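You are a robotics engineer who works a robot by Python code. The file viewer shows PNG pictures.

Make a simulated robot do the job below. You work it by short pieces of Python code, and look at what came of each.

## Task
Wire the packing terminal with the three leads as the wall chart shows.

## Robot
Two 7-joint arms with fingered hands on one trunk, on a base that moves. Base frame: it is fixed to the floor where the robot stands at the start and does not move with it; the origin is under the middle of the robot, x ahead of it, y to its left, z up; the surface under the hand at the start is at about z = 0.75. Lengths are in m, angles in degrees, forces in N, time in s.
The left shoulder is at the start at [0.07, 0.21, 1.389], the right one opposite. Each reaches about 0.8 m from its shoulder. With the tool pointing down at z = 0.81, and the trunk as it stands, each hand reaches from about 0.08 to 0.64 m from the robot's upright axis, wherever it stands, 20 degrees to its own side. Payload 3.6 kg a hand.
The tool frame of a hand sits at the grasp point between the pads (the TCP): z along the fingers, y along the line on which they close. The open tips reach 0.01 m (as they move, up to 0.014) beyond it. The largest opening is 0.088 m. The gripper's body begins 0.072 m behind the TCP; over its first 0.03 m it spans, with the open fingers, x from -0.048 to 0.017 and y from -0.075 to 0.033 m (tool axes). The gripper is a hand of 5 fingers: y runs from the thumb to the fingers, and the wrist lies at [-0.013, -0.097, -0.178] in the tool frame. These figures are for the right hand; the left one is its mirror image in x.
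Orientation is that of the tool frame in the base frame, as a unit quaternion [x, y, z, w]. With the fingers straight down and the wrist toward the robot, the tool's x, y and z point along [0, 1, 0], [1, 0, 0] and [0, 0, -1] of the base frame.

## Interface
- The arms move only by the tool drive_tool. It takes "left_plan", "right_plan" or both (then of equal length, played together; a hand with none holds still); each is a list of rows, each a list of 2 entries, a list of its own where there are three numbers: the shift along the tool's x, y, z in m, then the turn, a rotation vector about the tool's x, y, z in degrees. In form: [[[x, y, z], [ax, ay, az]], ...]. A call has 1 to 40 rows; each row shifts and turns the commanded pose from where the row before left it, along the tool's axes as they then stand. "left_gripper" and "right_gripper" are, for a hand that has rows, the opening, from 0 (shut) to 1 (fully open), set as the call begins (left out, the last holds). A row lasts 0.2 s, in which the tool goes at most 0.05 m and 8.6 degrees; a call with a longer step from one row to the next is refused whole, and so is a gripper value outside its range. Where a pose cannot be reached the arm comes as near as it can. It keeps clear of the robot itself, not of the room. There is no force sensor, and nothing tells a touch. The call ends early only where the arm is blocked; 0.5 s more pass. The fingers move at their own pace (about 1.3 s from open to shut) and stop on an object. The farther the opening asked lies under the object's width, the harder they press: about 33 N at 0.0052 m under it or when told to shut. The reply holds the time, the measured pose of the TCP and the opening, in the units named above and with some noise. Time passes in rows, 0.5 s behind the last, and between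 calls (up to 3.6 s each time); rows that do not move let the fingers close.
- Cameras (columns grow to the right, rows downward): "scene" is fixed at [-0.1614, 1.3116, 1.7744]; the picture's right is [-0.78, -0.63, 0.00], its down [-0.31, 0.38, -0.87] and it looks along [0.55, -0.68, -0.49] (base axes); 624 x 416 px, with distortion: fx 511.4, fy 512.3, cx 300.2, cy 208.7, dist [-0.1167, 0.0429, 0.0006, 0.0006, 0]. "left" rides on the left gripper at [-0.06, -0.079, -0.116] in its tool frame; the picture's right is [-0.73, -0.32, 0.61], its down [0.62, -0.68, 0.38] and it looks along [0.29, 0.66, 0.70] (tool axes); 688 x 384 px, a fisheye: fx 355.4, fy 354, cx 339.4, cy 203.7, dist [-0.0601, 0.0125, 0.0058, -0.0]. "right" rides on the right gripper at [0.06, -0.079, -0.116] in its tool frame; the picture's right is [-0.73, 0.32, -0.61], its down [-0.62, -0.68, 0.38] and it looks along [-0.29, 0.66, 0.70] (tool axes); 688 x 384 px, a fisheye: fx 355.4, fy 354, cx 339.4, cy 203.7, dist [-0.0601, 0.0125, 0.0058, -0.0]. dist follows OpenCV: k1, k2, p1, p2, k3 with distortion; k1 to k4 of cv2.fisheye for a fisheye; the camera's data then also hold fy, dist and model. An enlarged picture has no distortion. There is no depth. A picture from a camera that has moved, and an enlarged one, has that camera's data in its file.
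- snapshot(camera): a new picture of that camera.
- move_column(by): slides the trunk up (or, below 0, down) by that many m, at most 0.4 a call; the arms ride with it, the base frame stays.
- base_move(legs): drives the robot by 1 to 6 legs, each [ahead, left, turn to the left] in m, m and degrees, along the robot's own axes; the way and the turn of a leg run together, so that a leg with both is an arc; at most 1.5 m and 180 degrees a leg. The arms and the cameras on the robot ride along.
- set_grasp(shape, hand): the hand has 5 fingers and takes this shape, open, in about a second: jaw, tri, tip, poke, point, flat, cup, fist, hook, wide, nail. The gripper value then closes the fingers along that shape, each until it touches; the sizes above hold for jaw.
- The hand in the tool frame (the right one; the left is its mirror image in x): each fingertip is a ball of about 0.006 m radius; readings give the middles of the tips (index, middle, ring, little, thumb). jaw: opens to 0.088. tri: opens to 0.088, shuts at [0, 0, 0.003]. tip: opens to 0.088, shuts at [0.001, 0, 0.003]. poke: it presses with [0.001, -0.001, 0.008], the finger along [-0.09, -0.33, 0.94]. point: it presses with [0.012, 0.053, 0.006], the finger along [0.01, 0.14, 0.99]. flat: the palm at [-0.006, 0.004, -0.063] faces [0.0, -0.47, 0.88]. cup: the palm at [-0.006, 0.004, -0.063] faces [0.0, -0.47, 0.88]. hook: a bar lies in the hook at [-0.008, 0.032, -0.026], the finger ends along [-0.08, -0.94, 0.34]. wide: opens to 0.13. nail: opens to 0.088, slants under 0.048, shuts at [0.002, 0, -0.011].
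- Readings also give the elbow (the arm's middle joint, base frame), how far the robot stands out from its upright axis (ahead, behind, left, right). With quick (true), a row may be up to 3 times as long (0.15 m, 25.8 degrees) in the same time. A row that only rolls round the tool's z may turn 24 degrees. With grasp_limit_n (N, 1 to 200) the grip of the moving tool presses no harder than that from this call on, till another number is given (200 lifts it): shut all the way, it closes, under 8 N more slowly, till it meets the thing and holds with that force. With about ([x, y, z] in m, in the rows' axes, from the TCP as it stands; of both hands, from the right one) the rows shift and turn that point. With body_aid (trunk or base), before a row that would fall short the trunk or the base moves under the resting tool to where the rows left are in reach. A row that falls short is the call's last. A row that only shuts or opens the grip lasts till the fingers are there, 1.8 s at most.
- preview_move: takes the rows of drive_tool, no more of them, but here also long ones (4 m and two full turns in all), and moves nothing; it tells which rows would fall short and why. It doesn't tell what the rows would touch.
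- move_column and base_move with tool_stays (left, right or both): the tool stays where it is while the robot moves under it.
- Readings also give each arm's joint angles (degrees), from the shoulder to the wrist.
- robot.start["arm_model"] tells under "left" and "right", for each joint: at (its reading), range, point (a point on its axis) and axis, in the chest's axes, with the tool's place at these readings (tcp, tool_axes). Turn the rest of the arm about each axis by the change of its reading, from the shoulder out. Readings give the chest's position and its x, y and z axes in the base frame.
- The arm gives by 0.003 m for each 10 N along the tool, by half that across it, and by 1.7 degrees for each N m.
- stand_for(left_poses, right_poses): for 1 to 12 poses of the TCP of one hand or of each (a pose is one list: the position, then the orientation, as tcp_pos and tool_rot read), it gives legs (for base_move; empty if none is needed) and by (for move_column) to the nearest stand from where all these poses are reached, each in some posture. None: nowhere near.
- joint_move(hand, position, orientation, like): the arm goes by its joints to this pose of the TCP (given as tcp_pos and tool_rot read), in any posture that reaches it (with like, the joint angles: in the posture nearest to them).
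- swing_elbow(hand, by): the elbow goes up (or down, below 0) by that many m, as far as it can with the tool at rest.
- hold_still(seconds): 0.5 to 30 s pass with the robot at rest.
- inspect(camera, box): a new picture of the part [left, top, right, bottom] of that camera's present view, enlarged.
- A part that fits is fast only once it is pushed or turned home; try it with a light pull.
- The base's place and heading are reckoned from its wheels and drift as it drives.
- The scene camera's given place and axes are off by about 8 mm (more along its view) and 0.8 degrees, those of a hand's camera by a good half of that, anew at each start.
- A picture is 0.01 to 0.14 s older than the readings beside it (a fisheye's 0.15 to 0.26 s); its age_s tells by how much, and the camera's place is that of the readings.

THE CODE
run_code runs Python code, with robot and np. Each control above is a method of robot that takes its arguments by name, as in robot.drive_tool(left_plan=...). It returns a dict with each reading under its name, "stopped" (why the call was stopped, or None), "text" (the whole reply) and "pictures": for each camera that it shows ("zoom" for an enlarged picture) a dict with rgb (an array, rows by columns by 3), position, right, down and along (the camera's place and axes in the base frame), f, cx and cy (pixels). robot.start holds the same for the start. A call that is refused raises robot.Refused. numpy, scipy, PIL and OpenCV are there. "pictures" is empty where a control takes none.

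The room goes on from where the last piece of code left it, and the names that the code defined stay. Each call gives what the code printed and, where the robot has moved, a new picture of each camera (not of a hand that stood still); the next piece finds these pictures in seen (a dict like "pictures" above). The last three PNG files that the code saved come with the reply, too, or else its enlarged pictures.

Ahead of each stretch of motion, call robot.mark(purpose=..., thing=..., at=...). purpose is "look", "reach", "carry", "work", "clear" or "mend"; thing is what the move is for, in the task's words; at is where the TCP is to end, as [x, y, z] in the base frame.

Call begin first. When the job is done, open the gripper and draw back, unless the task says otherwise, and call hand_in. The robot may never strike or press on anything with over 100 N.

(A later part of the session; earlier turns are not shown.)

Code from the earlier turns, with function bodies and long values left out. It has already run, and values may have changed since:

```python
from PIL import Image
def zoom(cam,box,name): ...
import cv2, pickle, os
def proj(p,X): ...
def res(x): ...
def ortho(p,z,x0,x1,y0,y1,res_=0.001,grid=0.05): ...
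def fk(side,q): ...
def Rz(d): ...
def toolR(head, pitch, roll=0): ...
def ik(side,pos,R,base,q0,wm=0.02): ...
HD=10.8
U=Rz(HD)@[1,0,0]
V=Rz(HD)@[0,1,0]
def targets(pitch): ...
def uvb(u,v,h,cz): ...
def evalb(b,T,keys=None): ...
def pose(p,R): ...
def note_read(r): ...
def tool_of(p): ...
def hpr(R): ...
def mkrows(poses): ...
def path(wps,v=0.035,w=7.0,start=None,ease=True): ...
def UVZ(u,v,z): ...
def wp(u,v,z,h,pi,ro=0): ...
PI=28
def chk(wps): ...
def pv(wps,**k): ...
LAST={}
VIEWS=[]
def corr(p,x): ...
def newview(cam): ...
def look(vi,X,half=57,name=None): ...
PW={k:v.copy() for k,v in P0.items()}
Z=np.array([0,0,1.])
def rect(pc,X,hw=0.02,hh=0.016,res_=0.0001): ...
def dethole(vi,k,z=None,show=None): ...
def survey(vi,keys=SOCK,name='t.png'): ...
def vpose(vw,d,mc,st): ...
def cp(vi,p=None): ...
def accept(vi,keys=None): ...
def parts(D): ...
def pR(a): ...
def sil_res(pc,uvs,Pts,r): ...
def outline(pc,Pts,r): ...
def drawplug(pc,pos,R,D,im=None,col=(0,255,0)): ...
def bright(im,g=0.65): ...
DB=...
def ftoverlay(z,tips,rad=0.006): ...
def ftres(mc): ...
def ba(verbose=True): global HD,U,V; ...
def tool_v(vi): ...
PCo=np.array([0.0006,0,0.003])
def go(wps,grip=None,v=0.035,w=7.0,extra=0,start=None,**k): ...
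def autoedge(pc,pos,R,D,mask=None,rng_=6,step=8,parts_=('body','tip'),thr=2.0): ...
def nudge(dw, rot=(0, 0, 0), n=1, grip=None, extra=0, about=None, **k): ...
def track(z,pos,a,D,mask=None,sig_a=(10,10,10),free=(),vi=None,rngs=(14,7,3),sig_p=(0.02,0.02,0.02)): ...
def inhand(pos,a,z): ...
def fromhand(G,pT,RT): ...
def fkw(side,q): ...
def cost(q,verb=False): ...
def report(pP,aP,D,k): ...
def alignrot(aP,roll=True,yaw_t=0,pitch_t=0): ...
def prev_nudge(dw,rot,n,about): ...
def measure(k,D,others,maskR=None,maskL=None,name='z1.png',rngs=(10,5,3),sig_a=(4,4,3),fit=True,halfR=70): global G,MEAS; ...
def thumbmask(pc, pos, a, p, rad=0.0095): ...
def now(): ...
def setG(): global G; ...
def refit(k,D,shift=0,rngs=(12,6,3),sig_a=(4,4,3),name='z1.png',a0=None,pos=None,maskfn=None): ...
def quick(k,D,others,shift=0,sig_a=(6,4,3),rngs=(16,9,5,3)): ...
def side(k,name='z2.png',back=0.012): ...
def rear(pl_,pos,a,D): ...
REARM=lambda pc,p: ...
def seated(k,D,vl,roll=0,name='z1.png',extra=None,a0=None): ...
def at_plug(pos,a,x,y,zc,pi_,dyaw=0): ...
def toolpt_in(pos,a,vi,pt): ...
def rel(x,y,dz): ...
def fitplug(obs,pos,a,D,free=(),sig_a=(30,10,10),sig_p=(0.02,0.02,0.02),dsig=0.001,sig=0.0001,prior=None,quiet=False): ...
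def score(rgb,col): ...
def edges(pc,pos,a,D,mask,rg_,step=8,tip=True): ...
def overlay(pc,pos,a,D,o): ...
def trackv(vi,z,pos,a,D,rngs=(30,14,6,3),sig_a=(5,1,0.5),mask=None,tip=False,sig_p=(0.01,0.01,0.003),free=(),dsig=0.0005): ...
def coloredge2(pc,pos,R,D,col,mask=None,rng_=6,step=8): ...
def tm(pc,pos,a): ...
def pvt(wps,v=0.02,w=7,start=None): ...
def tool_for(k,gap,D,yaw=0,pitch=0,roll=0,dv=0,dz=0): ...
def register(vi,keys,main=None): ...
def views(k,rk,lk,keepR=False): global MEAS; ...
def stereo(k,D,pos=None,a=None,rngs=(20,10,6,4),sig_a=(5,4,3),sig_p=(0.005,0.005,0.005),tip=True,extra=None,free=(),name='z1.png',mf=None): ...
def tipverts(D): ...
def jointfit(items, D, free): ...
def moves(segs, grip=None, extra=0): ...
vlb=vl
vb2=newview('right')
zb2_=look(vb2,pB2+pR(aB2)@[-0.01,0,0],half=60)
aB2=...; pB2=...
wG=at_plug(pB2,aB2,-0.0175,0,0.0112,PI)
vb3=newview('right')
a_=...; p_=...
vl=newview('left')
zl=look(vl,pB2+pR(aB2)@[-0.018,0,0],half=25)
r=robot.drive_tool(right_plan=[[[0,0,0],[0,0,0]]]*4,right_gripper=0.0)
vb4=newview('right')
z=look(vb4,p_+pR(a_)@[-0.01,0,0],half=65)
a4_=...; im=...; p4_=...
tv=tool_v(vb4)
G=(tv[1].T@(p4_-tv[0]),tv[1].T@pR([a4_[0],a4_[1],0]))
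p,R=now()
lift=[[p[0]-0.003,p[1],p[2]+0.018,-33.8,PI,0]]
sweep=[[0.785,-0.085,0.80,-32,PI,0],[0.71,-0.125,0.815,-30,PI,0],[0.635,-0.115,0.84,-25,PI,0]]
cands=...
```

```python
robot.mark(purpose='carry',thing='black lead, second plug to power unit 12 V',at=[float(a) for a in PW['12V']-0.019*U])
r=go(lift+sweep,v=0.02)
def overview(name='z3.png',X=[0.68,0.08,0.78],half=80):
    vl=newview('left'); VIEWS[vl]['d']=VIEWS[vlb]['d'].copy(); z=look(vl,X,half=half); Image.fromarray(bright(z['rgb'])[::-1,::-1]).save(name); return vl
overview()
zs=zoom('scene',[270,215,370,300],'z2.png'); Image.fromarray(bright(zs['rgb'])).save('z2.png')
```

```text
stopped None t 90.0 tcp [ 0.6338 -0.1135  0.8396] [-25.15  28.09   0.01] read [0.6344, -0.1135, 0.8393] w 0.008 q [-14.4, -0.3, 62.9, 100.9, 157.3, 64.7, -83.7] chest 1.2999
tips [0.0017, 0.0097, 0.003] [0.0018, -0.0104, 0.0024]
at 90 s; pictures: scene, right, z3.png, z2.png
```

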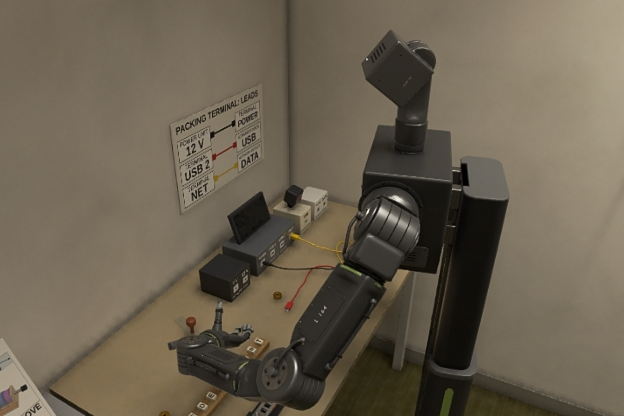

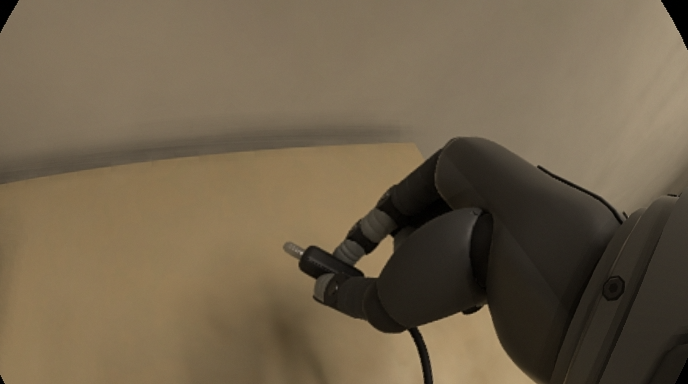

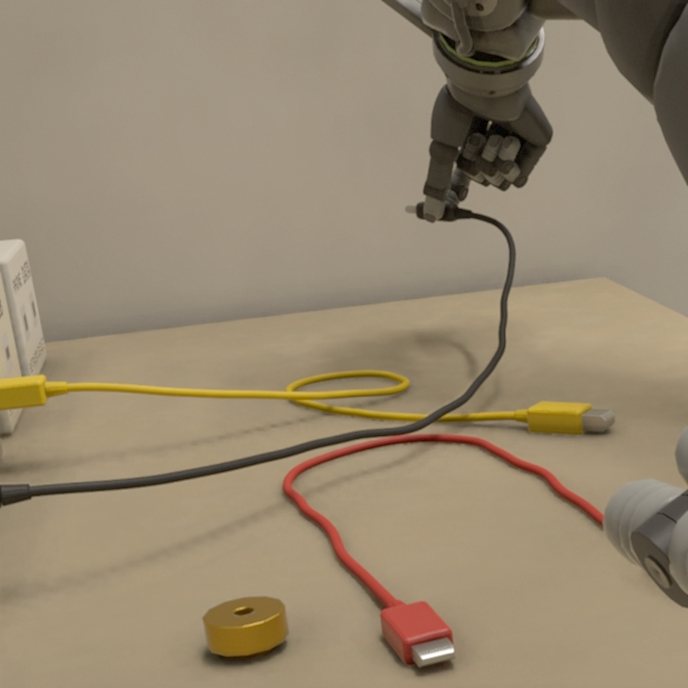

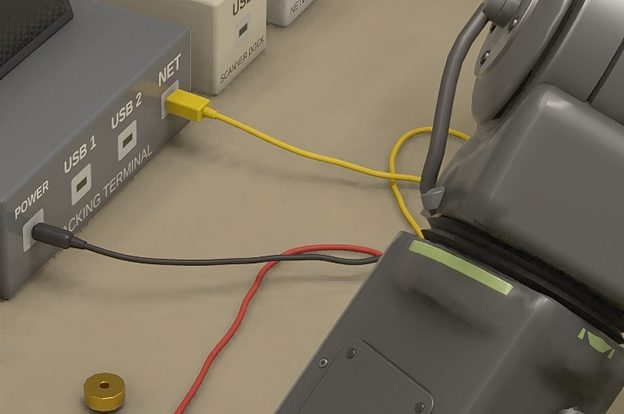

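```python
vq=newview('right'); pos,a=fromhand(G,*tool_v(vq)); z=look(vq,pos,half=65)
pos,a,im,_=trackv(vq,z,pos,a,DB,rngs=(30,14,6,3),sig_a=(5,4,1),mask=tm(cp(vq,z),pos,a),tip=True,sig_p=(0.003,0.003,0.001))
tv=tool_v(vq); G=(tv[1].T@(pos-tv[0]),tv[1].T@pR(a)); print(hpr(tv[1]),a)
wN=tool_for('12V',0.022,DB,roll=15); print(np.round(wN,4))
ws=cands['a']+[wN]
n,t=pvt(ws+[tool_for('12V',-0.022,DB,roll=15,dv=0.006)],0.025,7); print(n,t)
if 'every' in t:
    r=go(ws,v=0.025,w=7,extra=1); print(r['right_elbow'])
    overview(X=[0.70,0.25,0.78])
```

```text
fit rms 0.62 n 94 pos [ 0.6511 -0.124   0.8363] ypr [-30.3  -4.4  -1.2] sd [0.05 0.18 0.29] [0.5 0.8 0.9] {}
[-25.1474  28.0866   0.0097] [-30.2927  -4.3551  -1.2273]
[ 0.7592  0.4049  0.7949 16.5881 25.2427 16.5602]
28 every row is in reach
stopped None t 96.0 tcp [0.7586 0.4019 0.797 ] [16.91 25.43 16.61] read [0.7582, 0.4038, 0.7957] w 0.0072 q [-0.9, -0.9, -8.5, 92.8, 151.4, 79.2, -58.5] chest 1.2972
tips [0.0017, 0.0097, 0.003] [0.001, -0.0098, 0.0033]
[0.4173, 0.2599, 0.9891]
at 96 s; pictures: scene, right, z3.png
```

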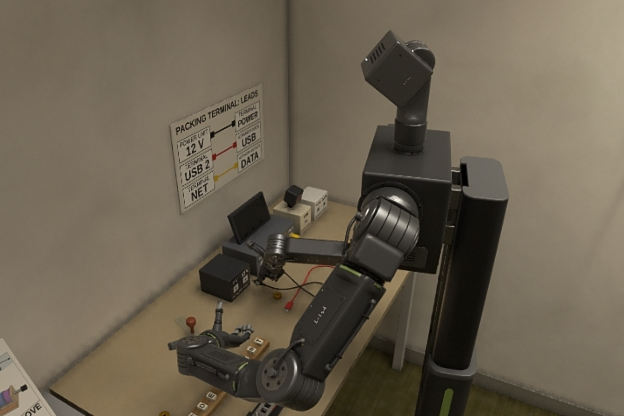

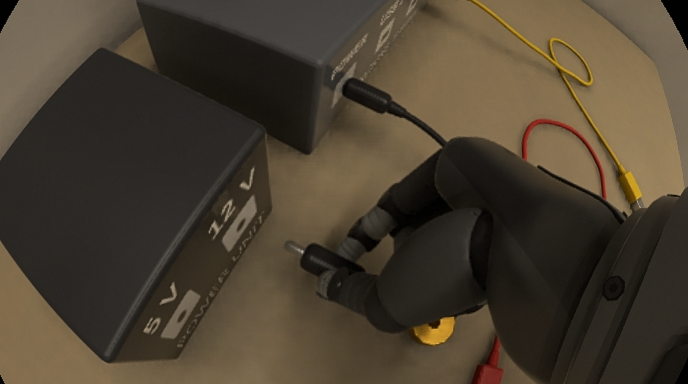

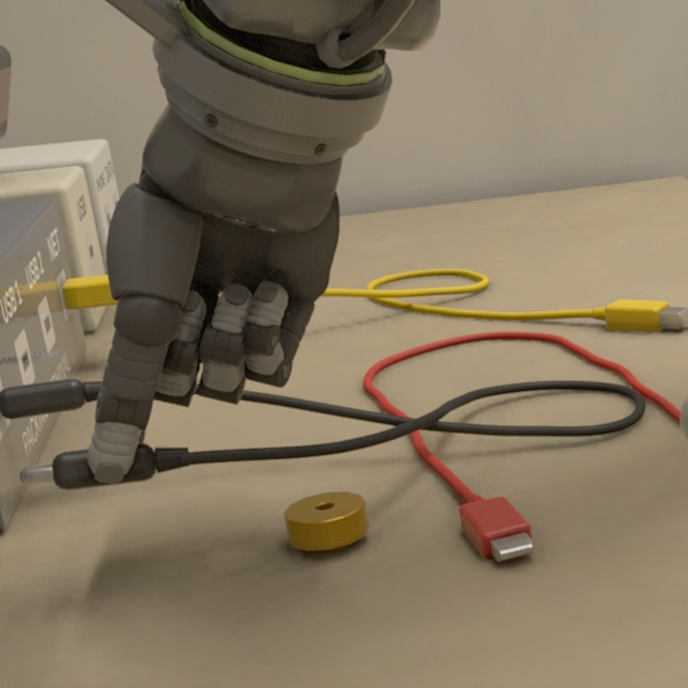

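```python
views('12V',['5V','12V','USB1','USB2'],['5V','12V','USB1','USB2'])
pP,aP,tip,d=stereo('12V',DB,sig_a=(5,4,3),rngs=(24,12,6,3))
```

```text
69 ['5V', '12V', 'USB1', 'USB2']
reg right ['5V', '12V', 'USB1', 'USB2'] [-0.4   0.48  0.33] [ 0.01  0.   -0.01] rms 0.18
70 ['5V', '12V', 'USB1', 'USB2']
reg left ['5V', '12V', 'USB1', 'USB2'] [0.06 0.02 0.08] [ 0.08  0.02 -0.03] rms 0.31
fit rms 0.73 n 162 pos [0.7779 0.4069 0.7938] ypr [14.1 -3.2 17.7] sd [0.03 0.03 0.05] [0.1 0.2 1.4] {}
gap body-face 32.65 mm
to go (mm): u 23.30 v 2.26 z -4.17  yaw err 2.9 pitch -3.2 roll 17.7
at 96 s; pictures: z1.png
```

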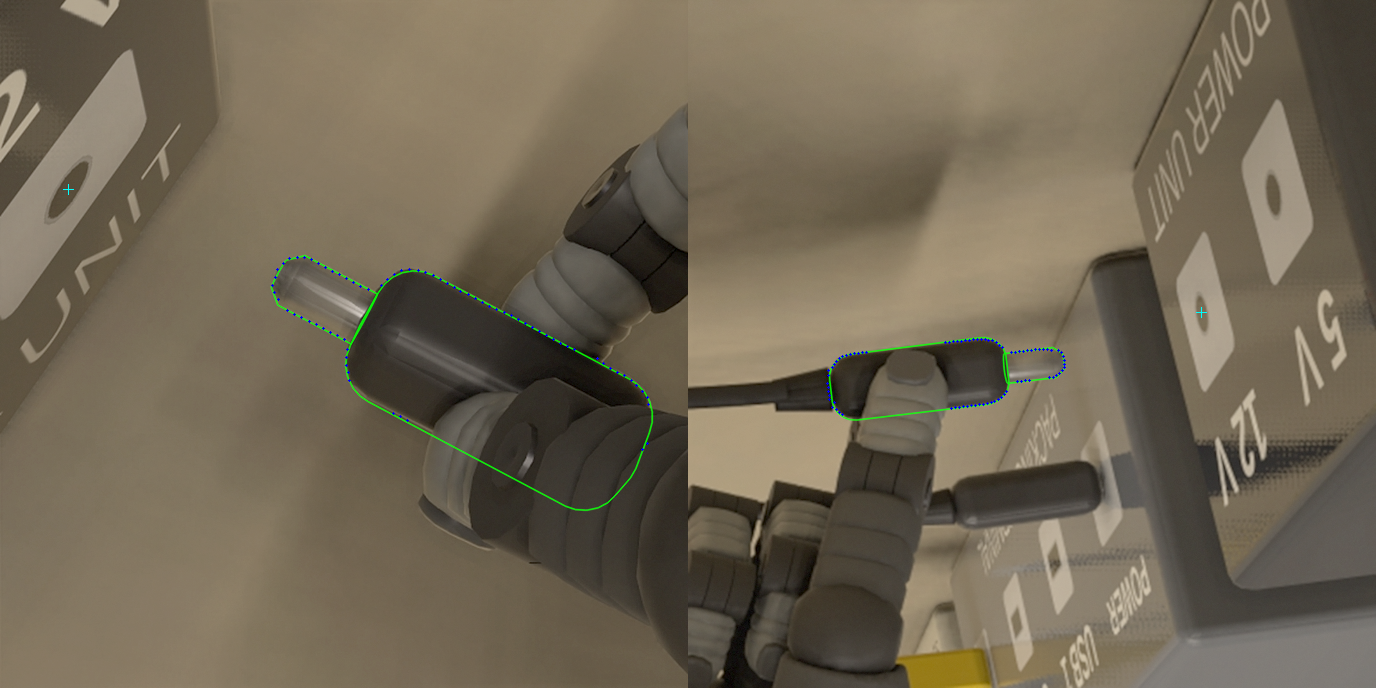

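```python
setG(); rot=alignrot(aP,roll=False,yaw_t=-0.5,pitch_t=0.3)
txt=prev_nudge(d+0.02*U+0.004*V,rot,6,tip); print(txt)
if 'every row' in txt:
    r=nudge(d-0.005*U,rot,n=3,about=tip,extra=1)
    views('12V',['5V','12V','USB1','USB2'],['5V','12V','USB1','USB2'])
    pP,aP,tip,d=stereo('12V',DB,sig_a=(3,3,2),rngs=(16,8,3))
```

```text
every row is in reach
stopped None t 97.3 tcp [0.7761 0.4108 0.7958] [12.24 21.53 16.78] read [0.7762, 0.4116, 0.7932] w 0.0083 q [5.1, -6.1, -3.0, 86.1, 148.3, 81.2, -61.3]
tips [0.0016, 0.0086, 0.0024] [0.001, -0.0098, 0.0033]
71 ['5V', 'USB1', 'USB2']
reg right ['5V'] [ 0.07  0.13 -0.03] [-0.01  0.   -0.01] rms 0.04
72 ['5V', '12V', 'USB1']
reg left ['5V', '12V', 'USB1'] [ 0.3  -0.02 -0.04] [ 0.17  0.03 -0.01] rms 0.49
fit rms 0.74 n 121 pos [0.7961 0.4142 0.7898] ypr [ 6.7  1.4 18. ] sd [0.06 0.04 0.05] [0.2 0.2 1.2] {}
gap body-face 13.35 mm
to go (mm): u 4.01 v -0.17 z 0.68  yaw err -4.5 pitch 1.4 roll 18.0
at 97 s; pictures: scene, right, z1.png
```

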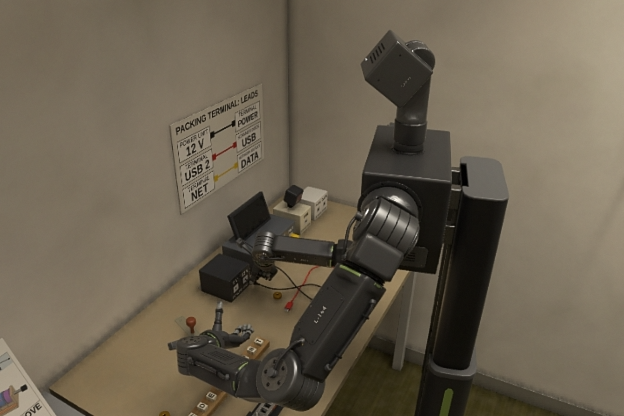

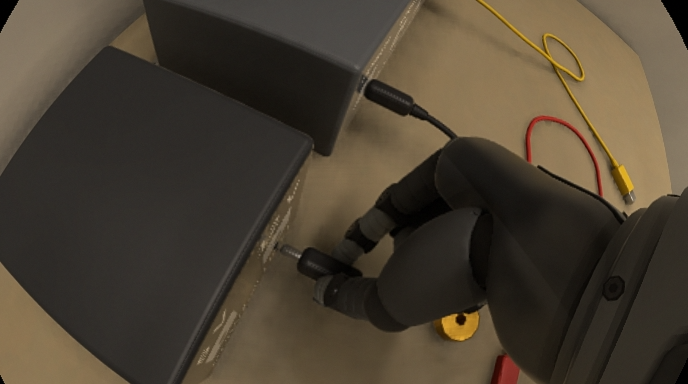

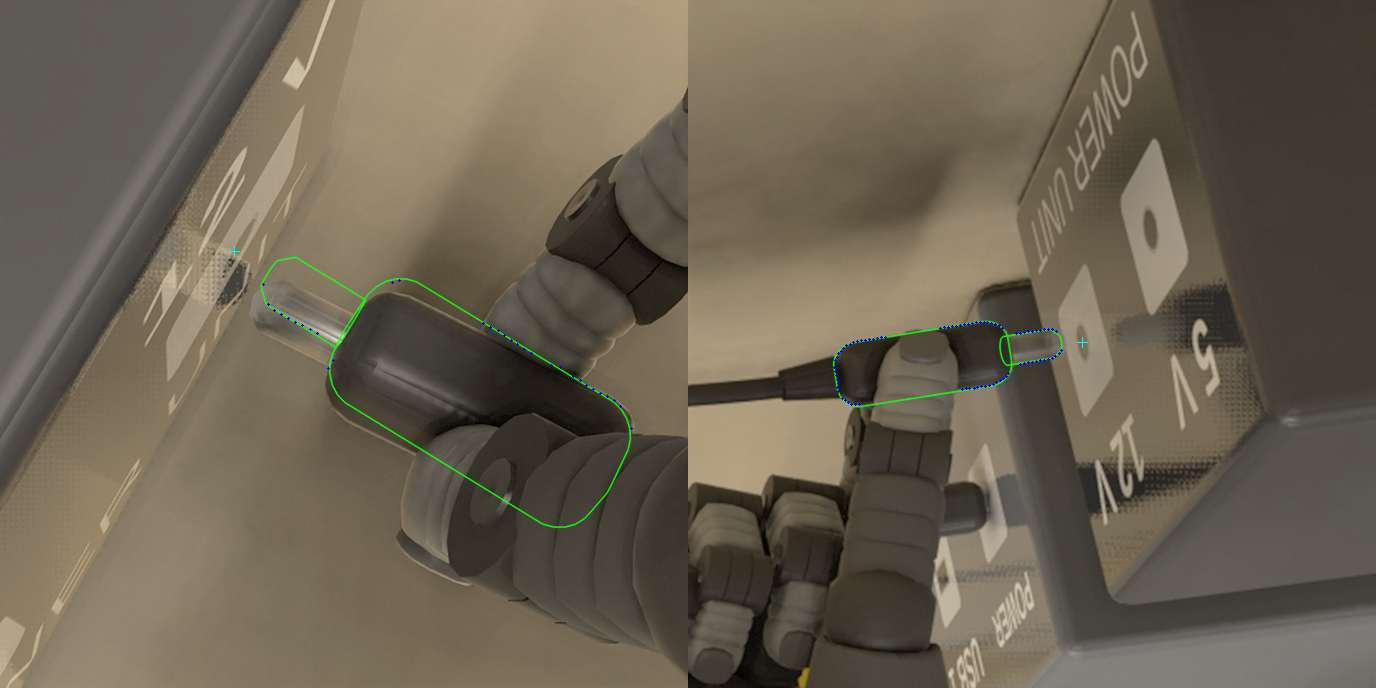

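```python
def seed(D,oR,oL=None,sig_a=(6,4,2)):
    obs=[(MEAS['pr'],oR)]+([(MEAS['pl'],oL)] if oL else [])
    p_,a_,_=fitplug(obs,MEAS['pos'],MEAS['a'],D,sig_a=sig_a,sig_p=(0.003,0.003,0.001),quiet=True); return p_,a_
p_,a_=seed(DB,{'tip':[(250,312),(256,293),(270,281),(290,283),(320,298),(345,312),(258,329),(290,346),(322,362)],'body':[(362,303),(378,294),(400,295),(450,318),(520,352),(325,380),(328,400),(345,416),(400,445)]})
pP,aP,tip,d=stereo('12V',DB,pos=p_,a=a_,sig_a=(3,3,2),rngs=(8,4,3))
```

```text
fit rms 0.89 n 130 pos [0.7958 0.4159 0.7888] ypr [11.   4.2 10.4] sd [0.04 0.03 0.08] [0.1 0.2 1.2] {}
gap body-face 13.37 mm
to go (mm): u 4.02 v -2.57 z 2.14  yaw err -0.3 pitch 4.2 roll 10.4
at 97 s; pictures: z1.png
```

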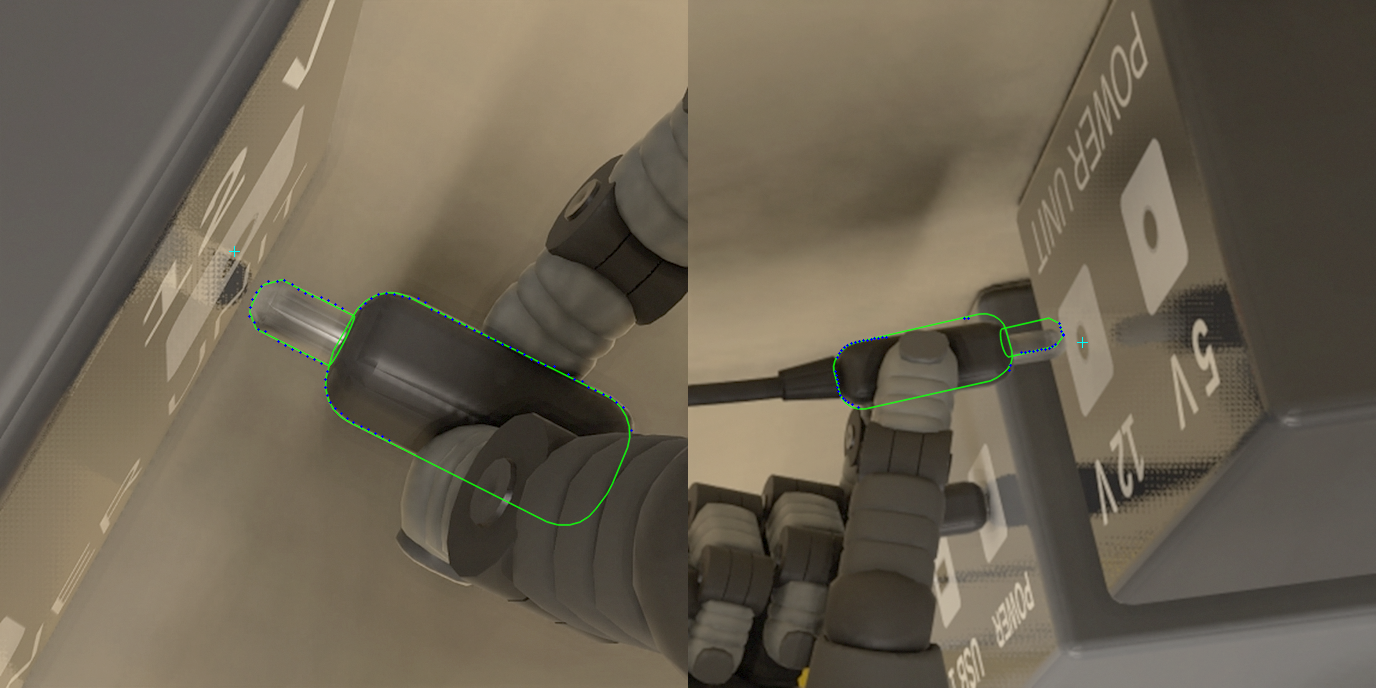

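```python
oL0=edges(MEAS['pl'],np.array([0.7961,0.4142,0.7898]),[6.7,1.4,18],DB,tm(MEAS['pl'],pP,aP),3,step=8)
oR0=edges(MEAS['pr'],pP,aP,DB,tm(MEAS['pr'],pP,aP),3,step=14)
p_,a_=seed(DB,oR0,oL0)
pP,aP,tip,d=stereo('12V',DB,pos=p_,a=a_,sig_a=(3,3,2),rngs=(4,3))
```

```text
fit rms 0.78 n 157 pos [0.7956 0.4163 0.7907] ypr [12.1  0.2  5.1] sd [0.03 0.03 0.05] [0.1 0.2 1.1] {}
gap body-face 13.48 mm
to go (mm): u 4.10 v -3.23 z -0.42  yaw err 0.9 pitch 0.2 roll 5.1
at 97 s; pictures: z1.png
```

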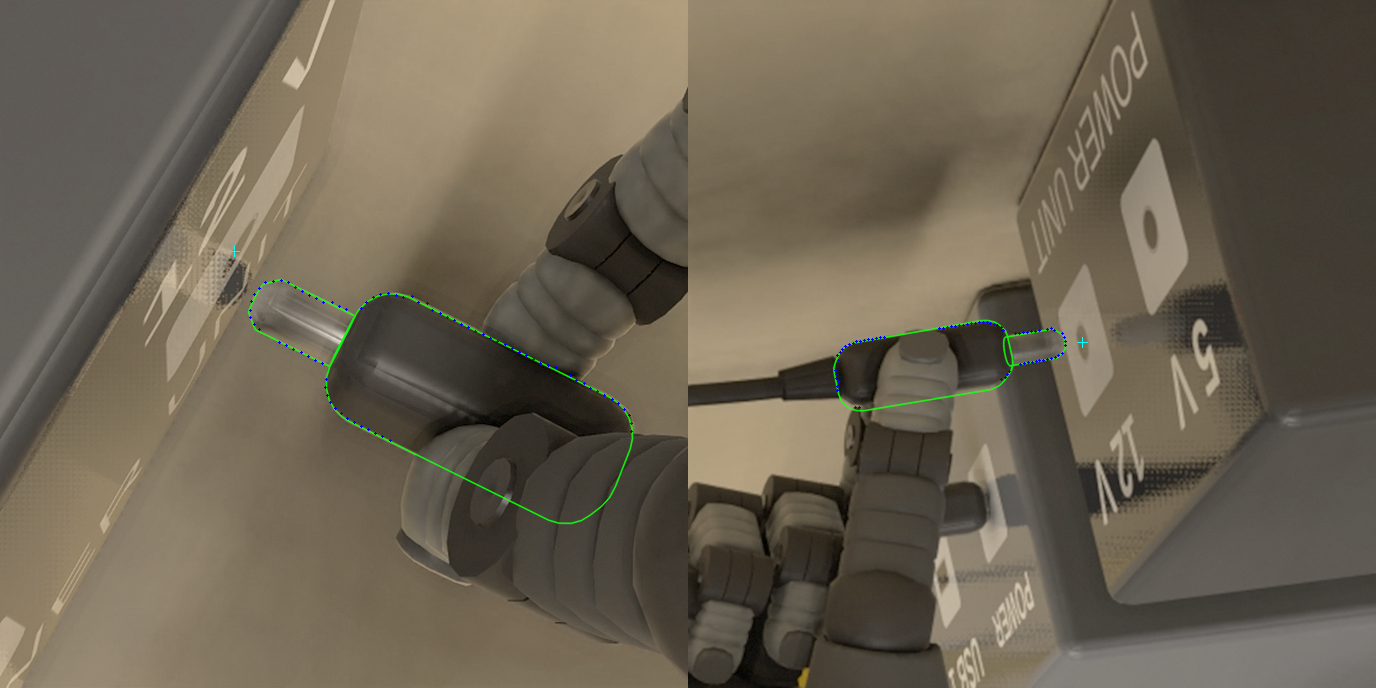

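```python
def bezel(k):
    w,h,rr=0.0132,0.0112,0.0025; pts=[]
    for sx,sy,a0 in((1,1,0),(-1,1,90),(-1,-1,180),(1,-1,270)):
        for a in np.radians(np.linspace(a0,a0+90,6)): pts.append(PW[k]+0.0003*U+(sx*(w-rr)+rr*np.cos(a))*V+(sy*(h-rr)+rr*np.sin(a))*Z)
    return np.array(pts)
def showbez(k,name='z2.png'):
    ims=[]
    for pc in (MEAS['pr'],MEAS['pl']):
        im=bright(pc['rgb']); uv=proj(pc,bezel(k))
        for q in uv: cv2.circle(im,(int(round(q[0])),int(round(q[1]))),1,(255,0,0),-1)
        c=np.clip(proj(pc,PW[k]).astype(int),172,516); ims.append(cv2.resize(im[c[1]-172:c[1]+172,c[0]-172:c[0]+172],None,fx=2,fy=2,interpolation=cv2.INTER_CUBIC))
    Image.fromarray(np.hstack(ims)).save(name)
showbez('12V')
```

```text
at 97 s; pictures: z2.png
```

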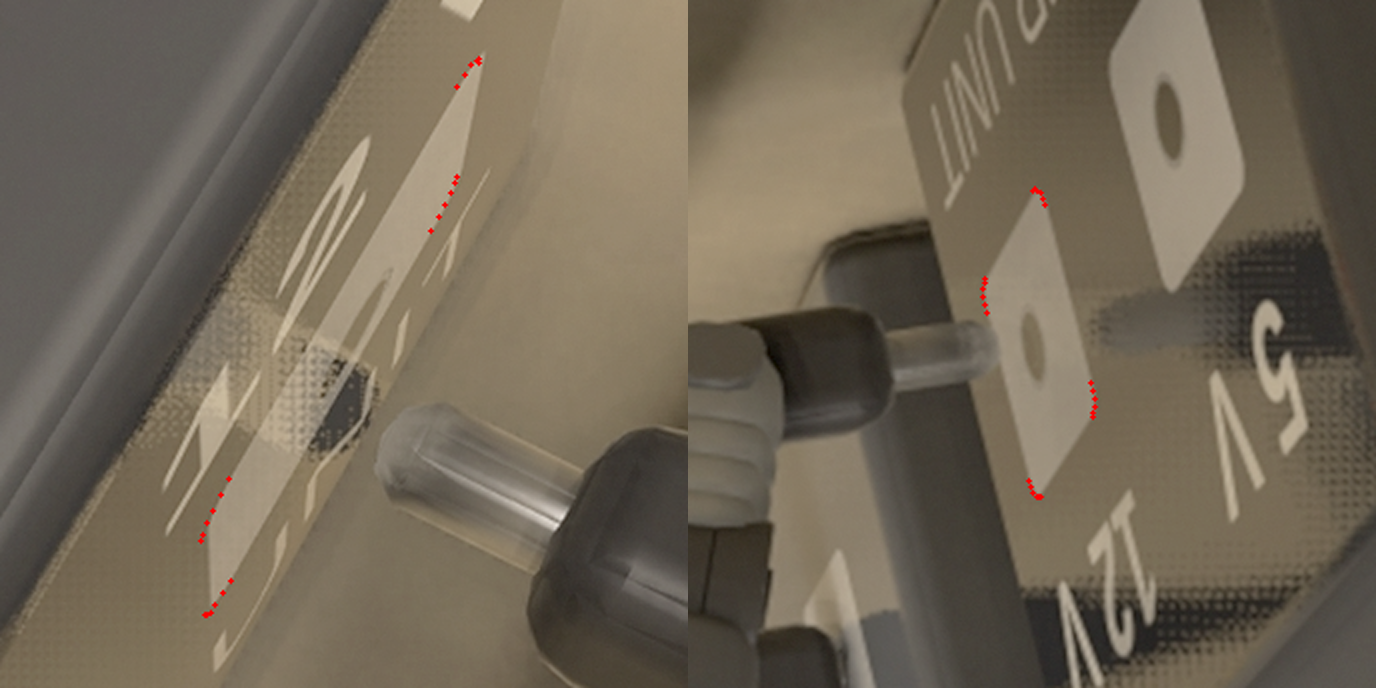

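```python
setG()
r=moves([(0.0028*U-0.0034*V-0.0003*Z,2)],extra=1)
views('12V',['5V'],['5V','USB1','USB2'],keepR=True)
pP,aP,tip,d=stereo('12V',DB,sig_a=(3,3,2),rngs=(14,7,3)); showbez('12V')
```

```text
stopped None t 98.1 moved uvz [ 3.4 -3.  -1. ] [12.26 21.57 16.74] w 0.0073 q [5.5, -5.8, -2.6, 85.5, 148.7, 80.9, -61.5]
tips [0.0016, 0.0086, 0.0024] [0.0012, -0.0101, 0.003]
74 ['5V']
reg left ['5V'] [ 0.06 -0.23 -0.06] [ 0.05  0.02 -0.02] rms 0.21
fit rms 0.85 n 128 pos [0.7994 0.4144 0.7912] ypr [13.  -0.4  2.8] sd [0.05 0.03 0.06] [0.1 0.2 1. ] {}
gap body-face 10.07 mm
to go (mm): u 0.70 v -0.72 z -1.02  yaw err 1.8 pitch -0.4 roll 2.8
at 98 s; pictures: scene, right, z1.png, z2.png
```

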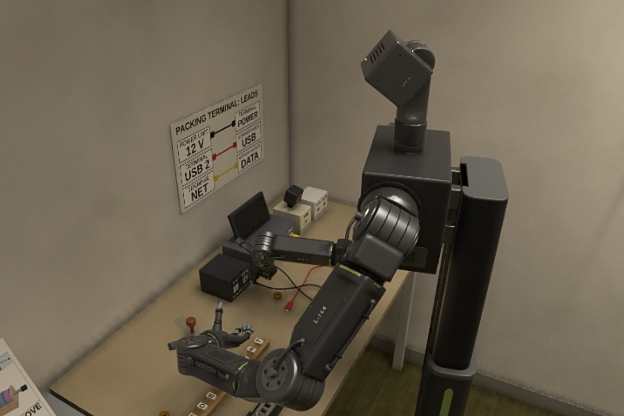

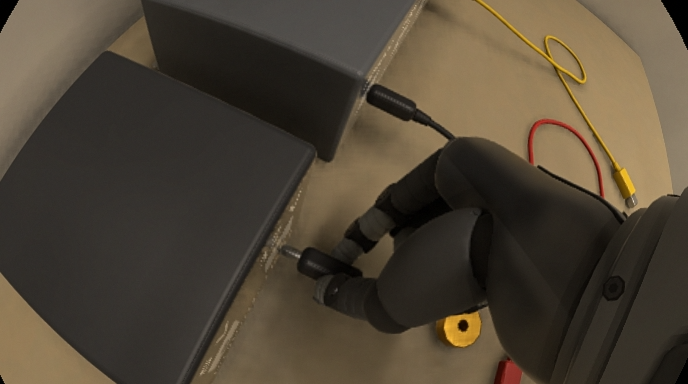

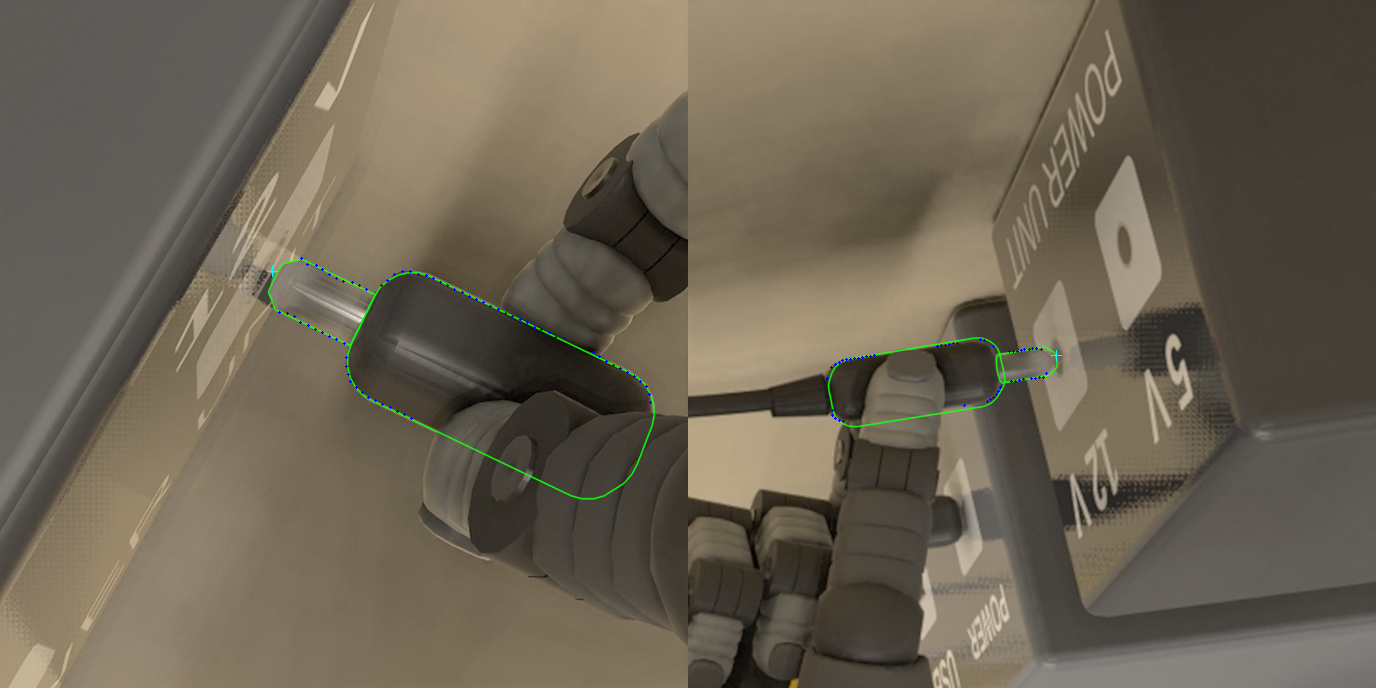

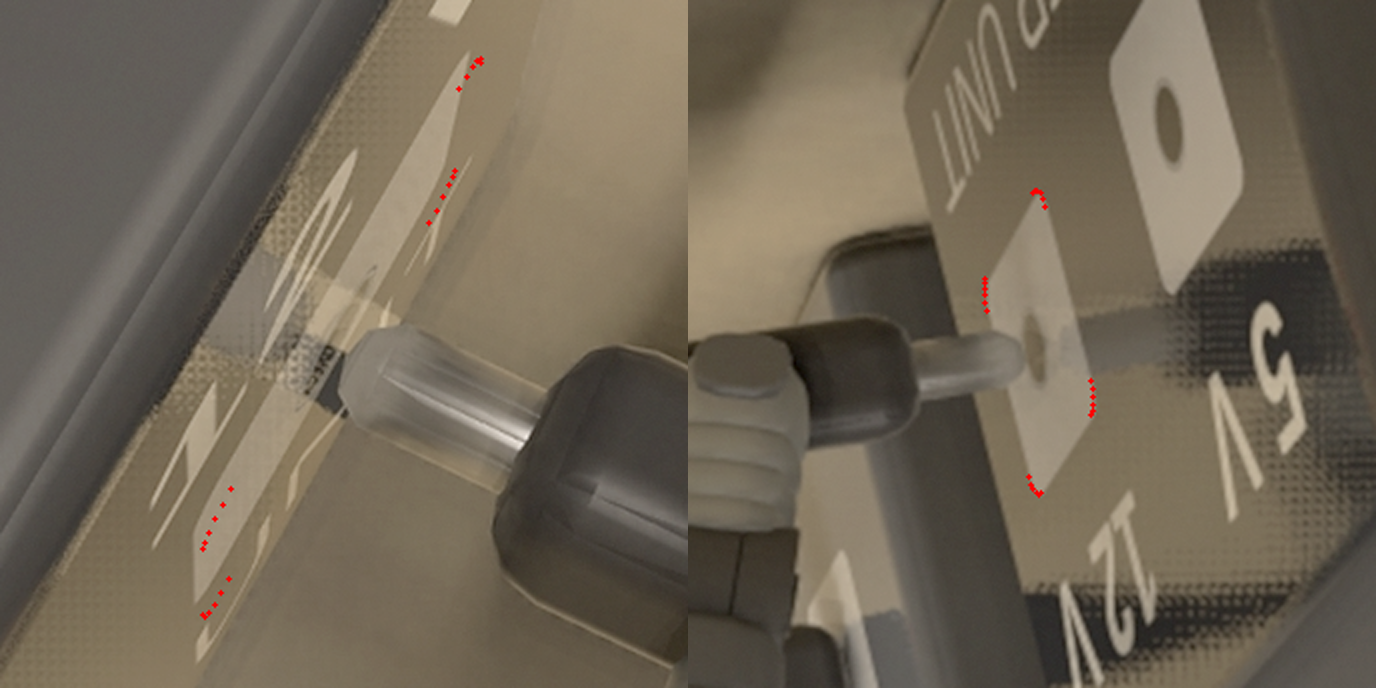

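```python
setG()
robot.mark(purpose='work',thing='black lead plug into power unit 12 V',at=[float(a) for a in PW['12V']-0.019*U])
r=moves([(0.0006*U-0.001*V-0.0009*Z,1),(0.004*U,2),(0.006*U+0.0028*V+0.001*Z,4)],extra=1)
views('12V',['5V'],['5V','USB1','USB2'],keepR=True)
Image.fromarray(np.hstack([bright(drawplug(MEAS['pr'],MEAS['pos'],pR(MEAS['a']),DB)),bright(drawplug(MEAS['pl'],MEAS['pos'],pR(MEAS['a']),DB))])).save('z1.png')
```

```text
stopped None t 100.0 moved uvz [6.9 1.1 0.4] [12.15 21.45 16.68] w 0.0094 q [7.4, -5.9, -2.4, 83.3, 148.7, 80.8, -61.5]
tips [-0.0007, 0.0124, 0.0024] [0.0012, -0.0046, 0.0008]
76 ['5V']
reg left ['5V'] [-0.   -0.25 -0.03] [ 0.05  0.   -0.03] rms 0.21
at 100 s; pictures: scene, right, z1.png
```

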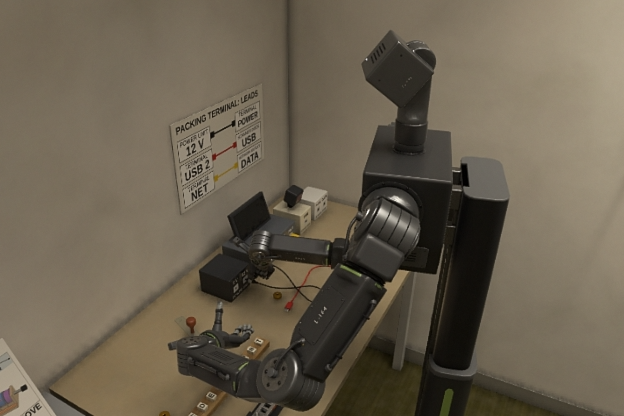

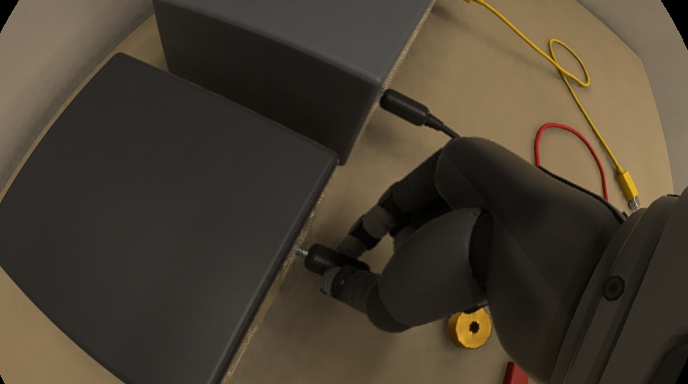

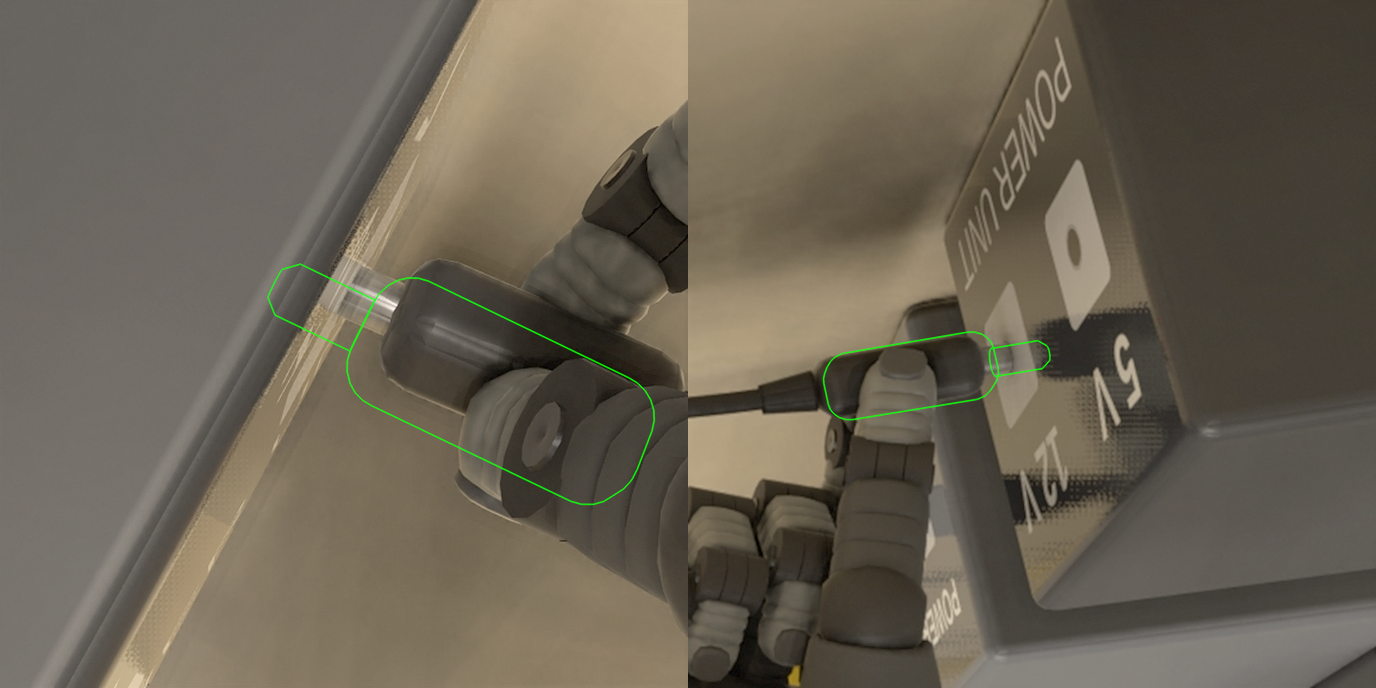

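```python
p_,a_=seed(DB,{'tip':[(370,268),(395,280),(345,319),(370,331)],'body':[(410,277),(425,262),(445,259),(480,274),(520,292),(382,348),(388,372),(410,388),(450,406),(660,351),(678,368)]},{'body':[(130,380),(138,362),(160,353),(240,339),(275,334),(290,345),(293,380),(280,397),(255,402),(140,412),(160,419)]})
pP,aP,tip,d=stereo('12V',DB,pos=p_,a=a_,sig_a=(3,3,2),rngs=(5,3))
```

```text
fit rms 0.72 n 109 pos [0.8046 0.4132 0.7899] ypr [15.   1.2  2.8] sd [0.05 0.04 0.09] [0.2 0.3 1. ] {}
gap body-face 5.19 mm
to go (mm): u -4.17 v 1.10 z 0.48  yaw err 3.8 pitch 1.2 roll 2.8
at 100 s; pictures: z1.png
```

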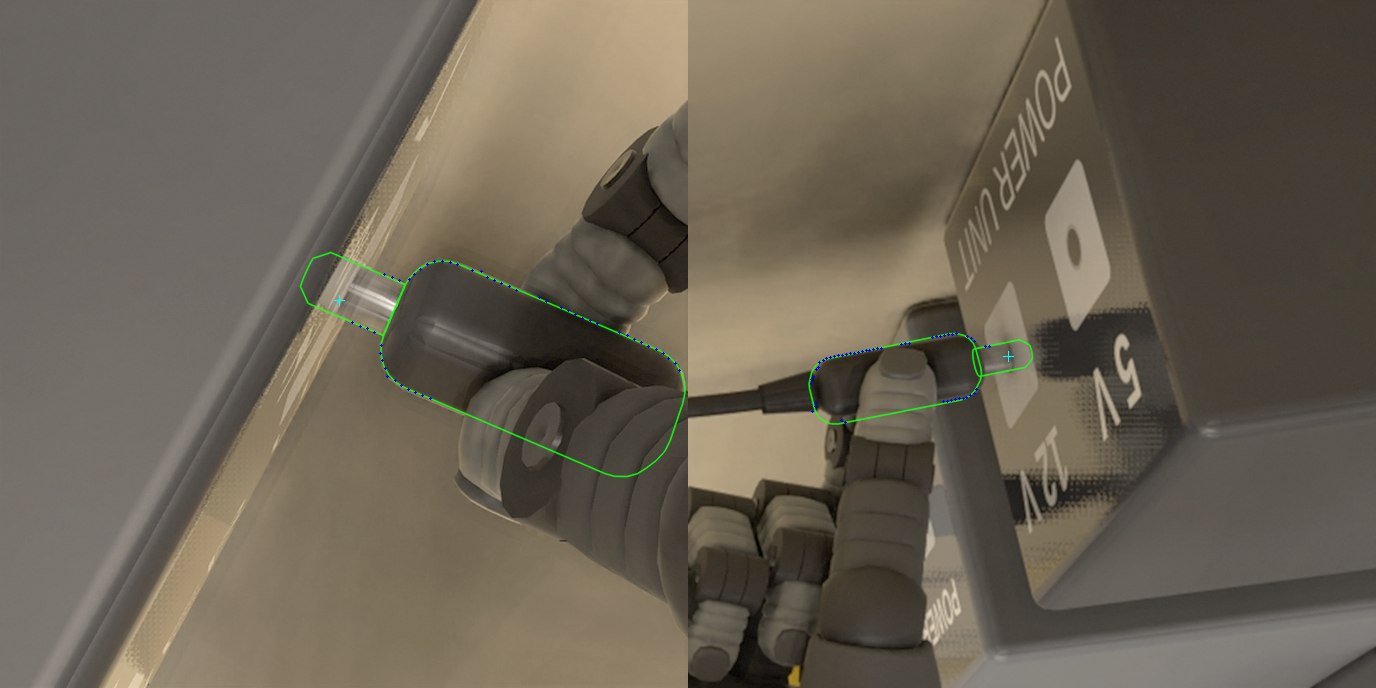

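```python
setG()
r=moves([(0.0015*U+0.002*V-0.0003*Z,2),(0.0078*U+0.0003*V,5)],extra=1)
views('12V',['5V'],['5V','USB1','USB2'],keepR=True)
pP,aP,tip,d=stereo('12V',DB,pos=PW['12V']-0.0003*U,a=[HD,0,10],sig_a=(3,3,3),rngs=(14,7,3),tip=False); side('12V')
```

```text
stopped None t 101.7 moved uvz [6.4 3.7 0. ] [12.02 21.27 16.73] w 0.0104 q [9.1, -5.0, -3.2, 81.1, 149.6, 81.0, -60.4]
tips [-0.0001, 0.0129, 0.0037] [-0.0001, -0.0056, -0.0003]
78 ['5V']
reg left ['5V'] [ 0.31  0.19 -0.14] [-0.03  0.08  0.03] rms 0.33
fit rms 0.89 n 97 pos [0.8092 0.4164 0.7908] ypr [13.1 -2.  18.2] sd [0.08 0.07 0.14] [0.2 0.4 1.5] {}
gap body-face 0.03 mm
to go (mm): u -9.34 v -0.83 z -0.88  yaw err 1.9 pitch -2.0 roll 18.2
at 102 s; pictures: scene, right, z1.png, z2.png
```

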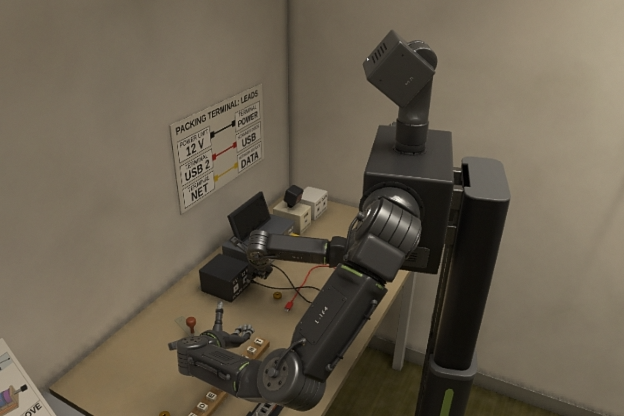

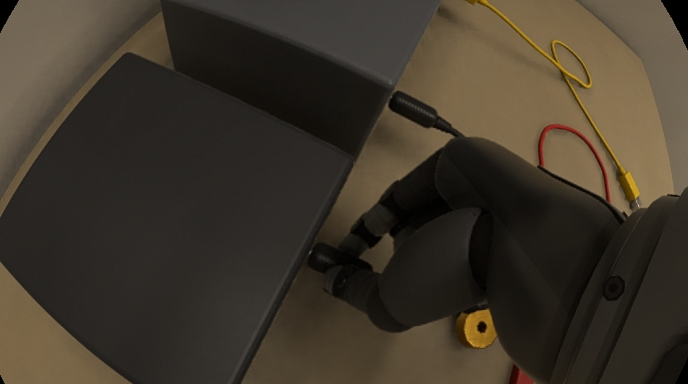

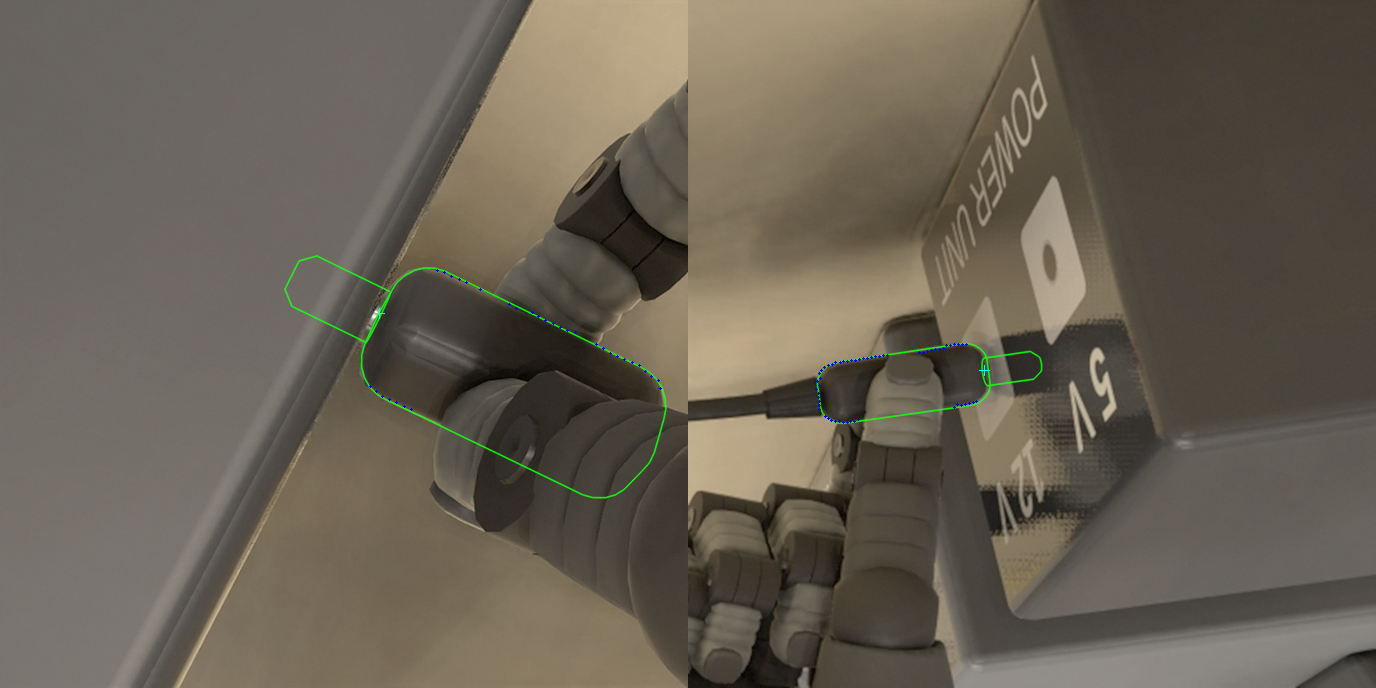

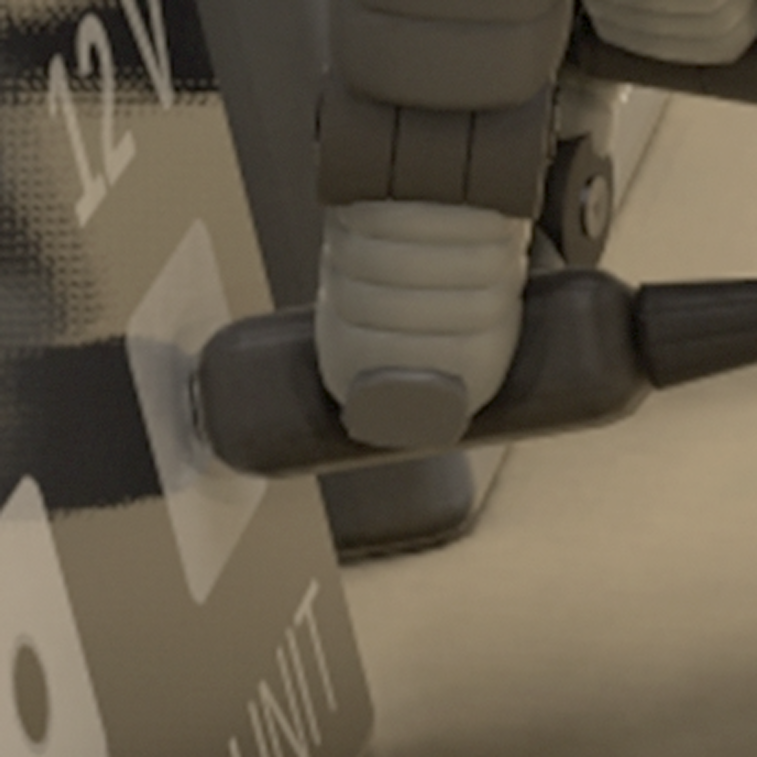

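```python
setG()
r=moves([(-0.011*U-0.002*V-0.0005*Z,3)],extra=1)
views('12V',['5V'],['5V','USB1','USB2'],keepR=True)
pP,aP,tip,d=stereo('12V',DB,pos=PW['12V'],a=[HD,0,18],sig_a=(3,3,3),rngs=(14,7,3),tip=False); side('12V')
```

```text
stopped None t 102.8 moved uvz [-3.8 -0.2 -1.1] [12.41 21.6  16.84] w 0.0106 q [7.4, -5.1, -3.4, 83.3, 149.4, 80.8, -60.6]
tips [-0.0004, 0.0127, 0.0028] [0.0036, -0.005, 0.0014]
80 ['5V']
reg left ['5V'] [-0.2   0.08  0.12] [-0.02 -0.05  0.  ] rms 0.21
fit rms 0.89 n 89 pos [0.809  0.4176 0.7913] ypr [14.2 -1.6 19. ] sd [0.07 0.08 0.14] [0.3 0.4 1.6] {}
gap body-face 0.02 mm
to go (mm): u -9.34 v -2.24 z -1.39  yaw err 3.0 pitch -1.6 roll 19.0
at 103 s; pictures: scene, right, z1.png, z2.png
```

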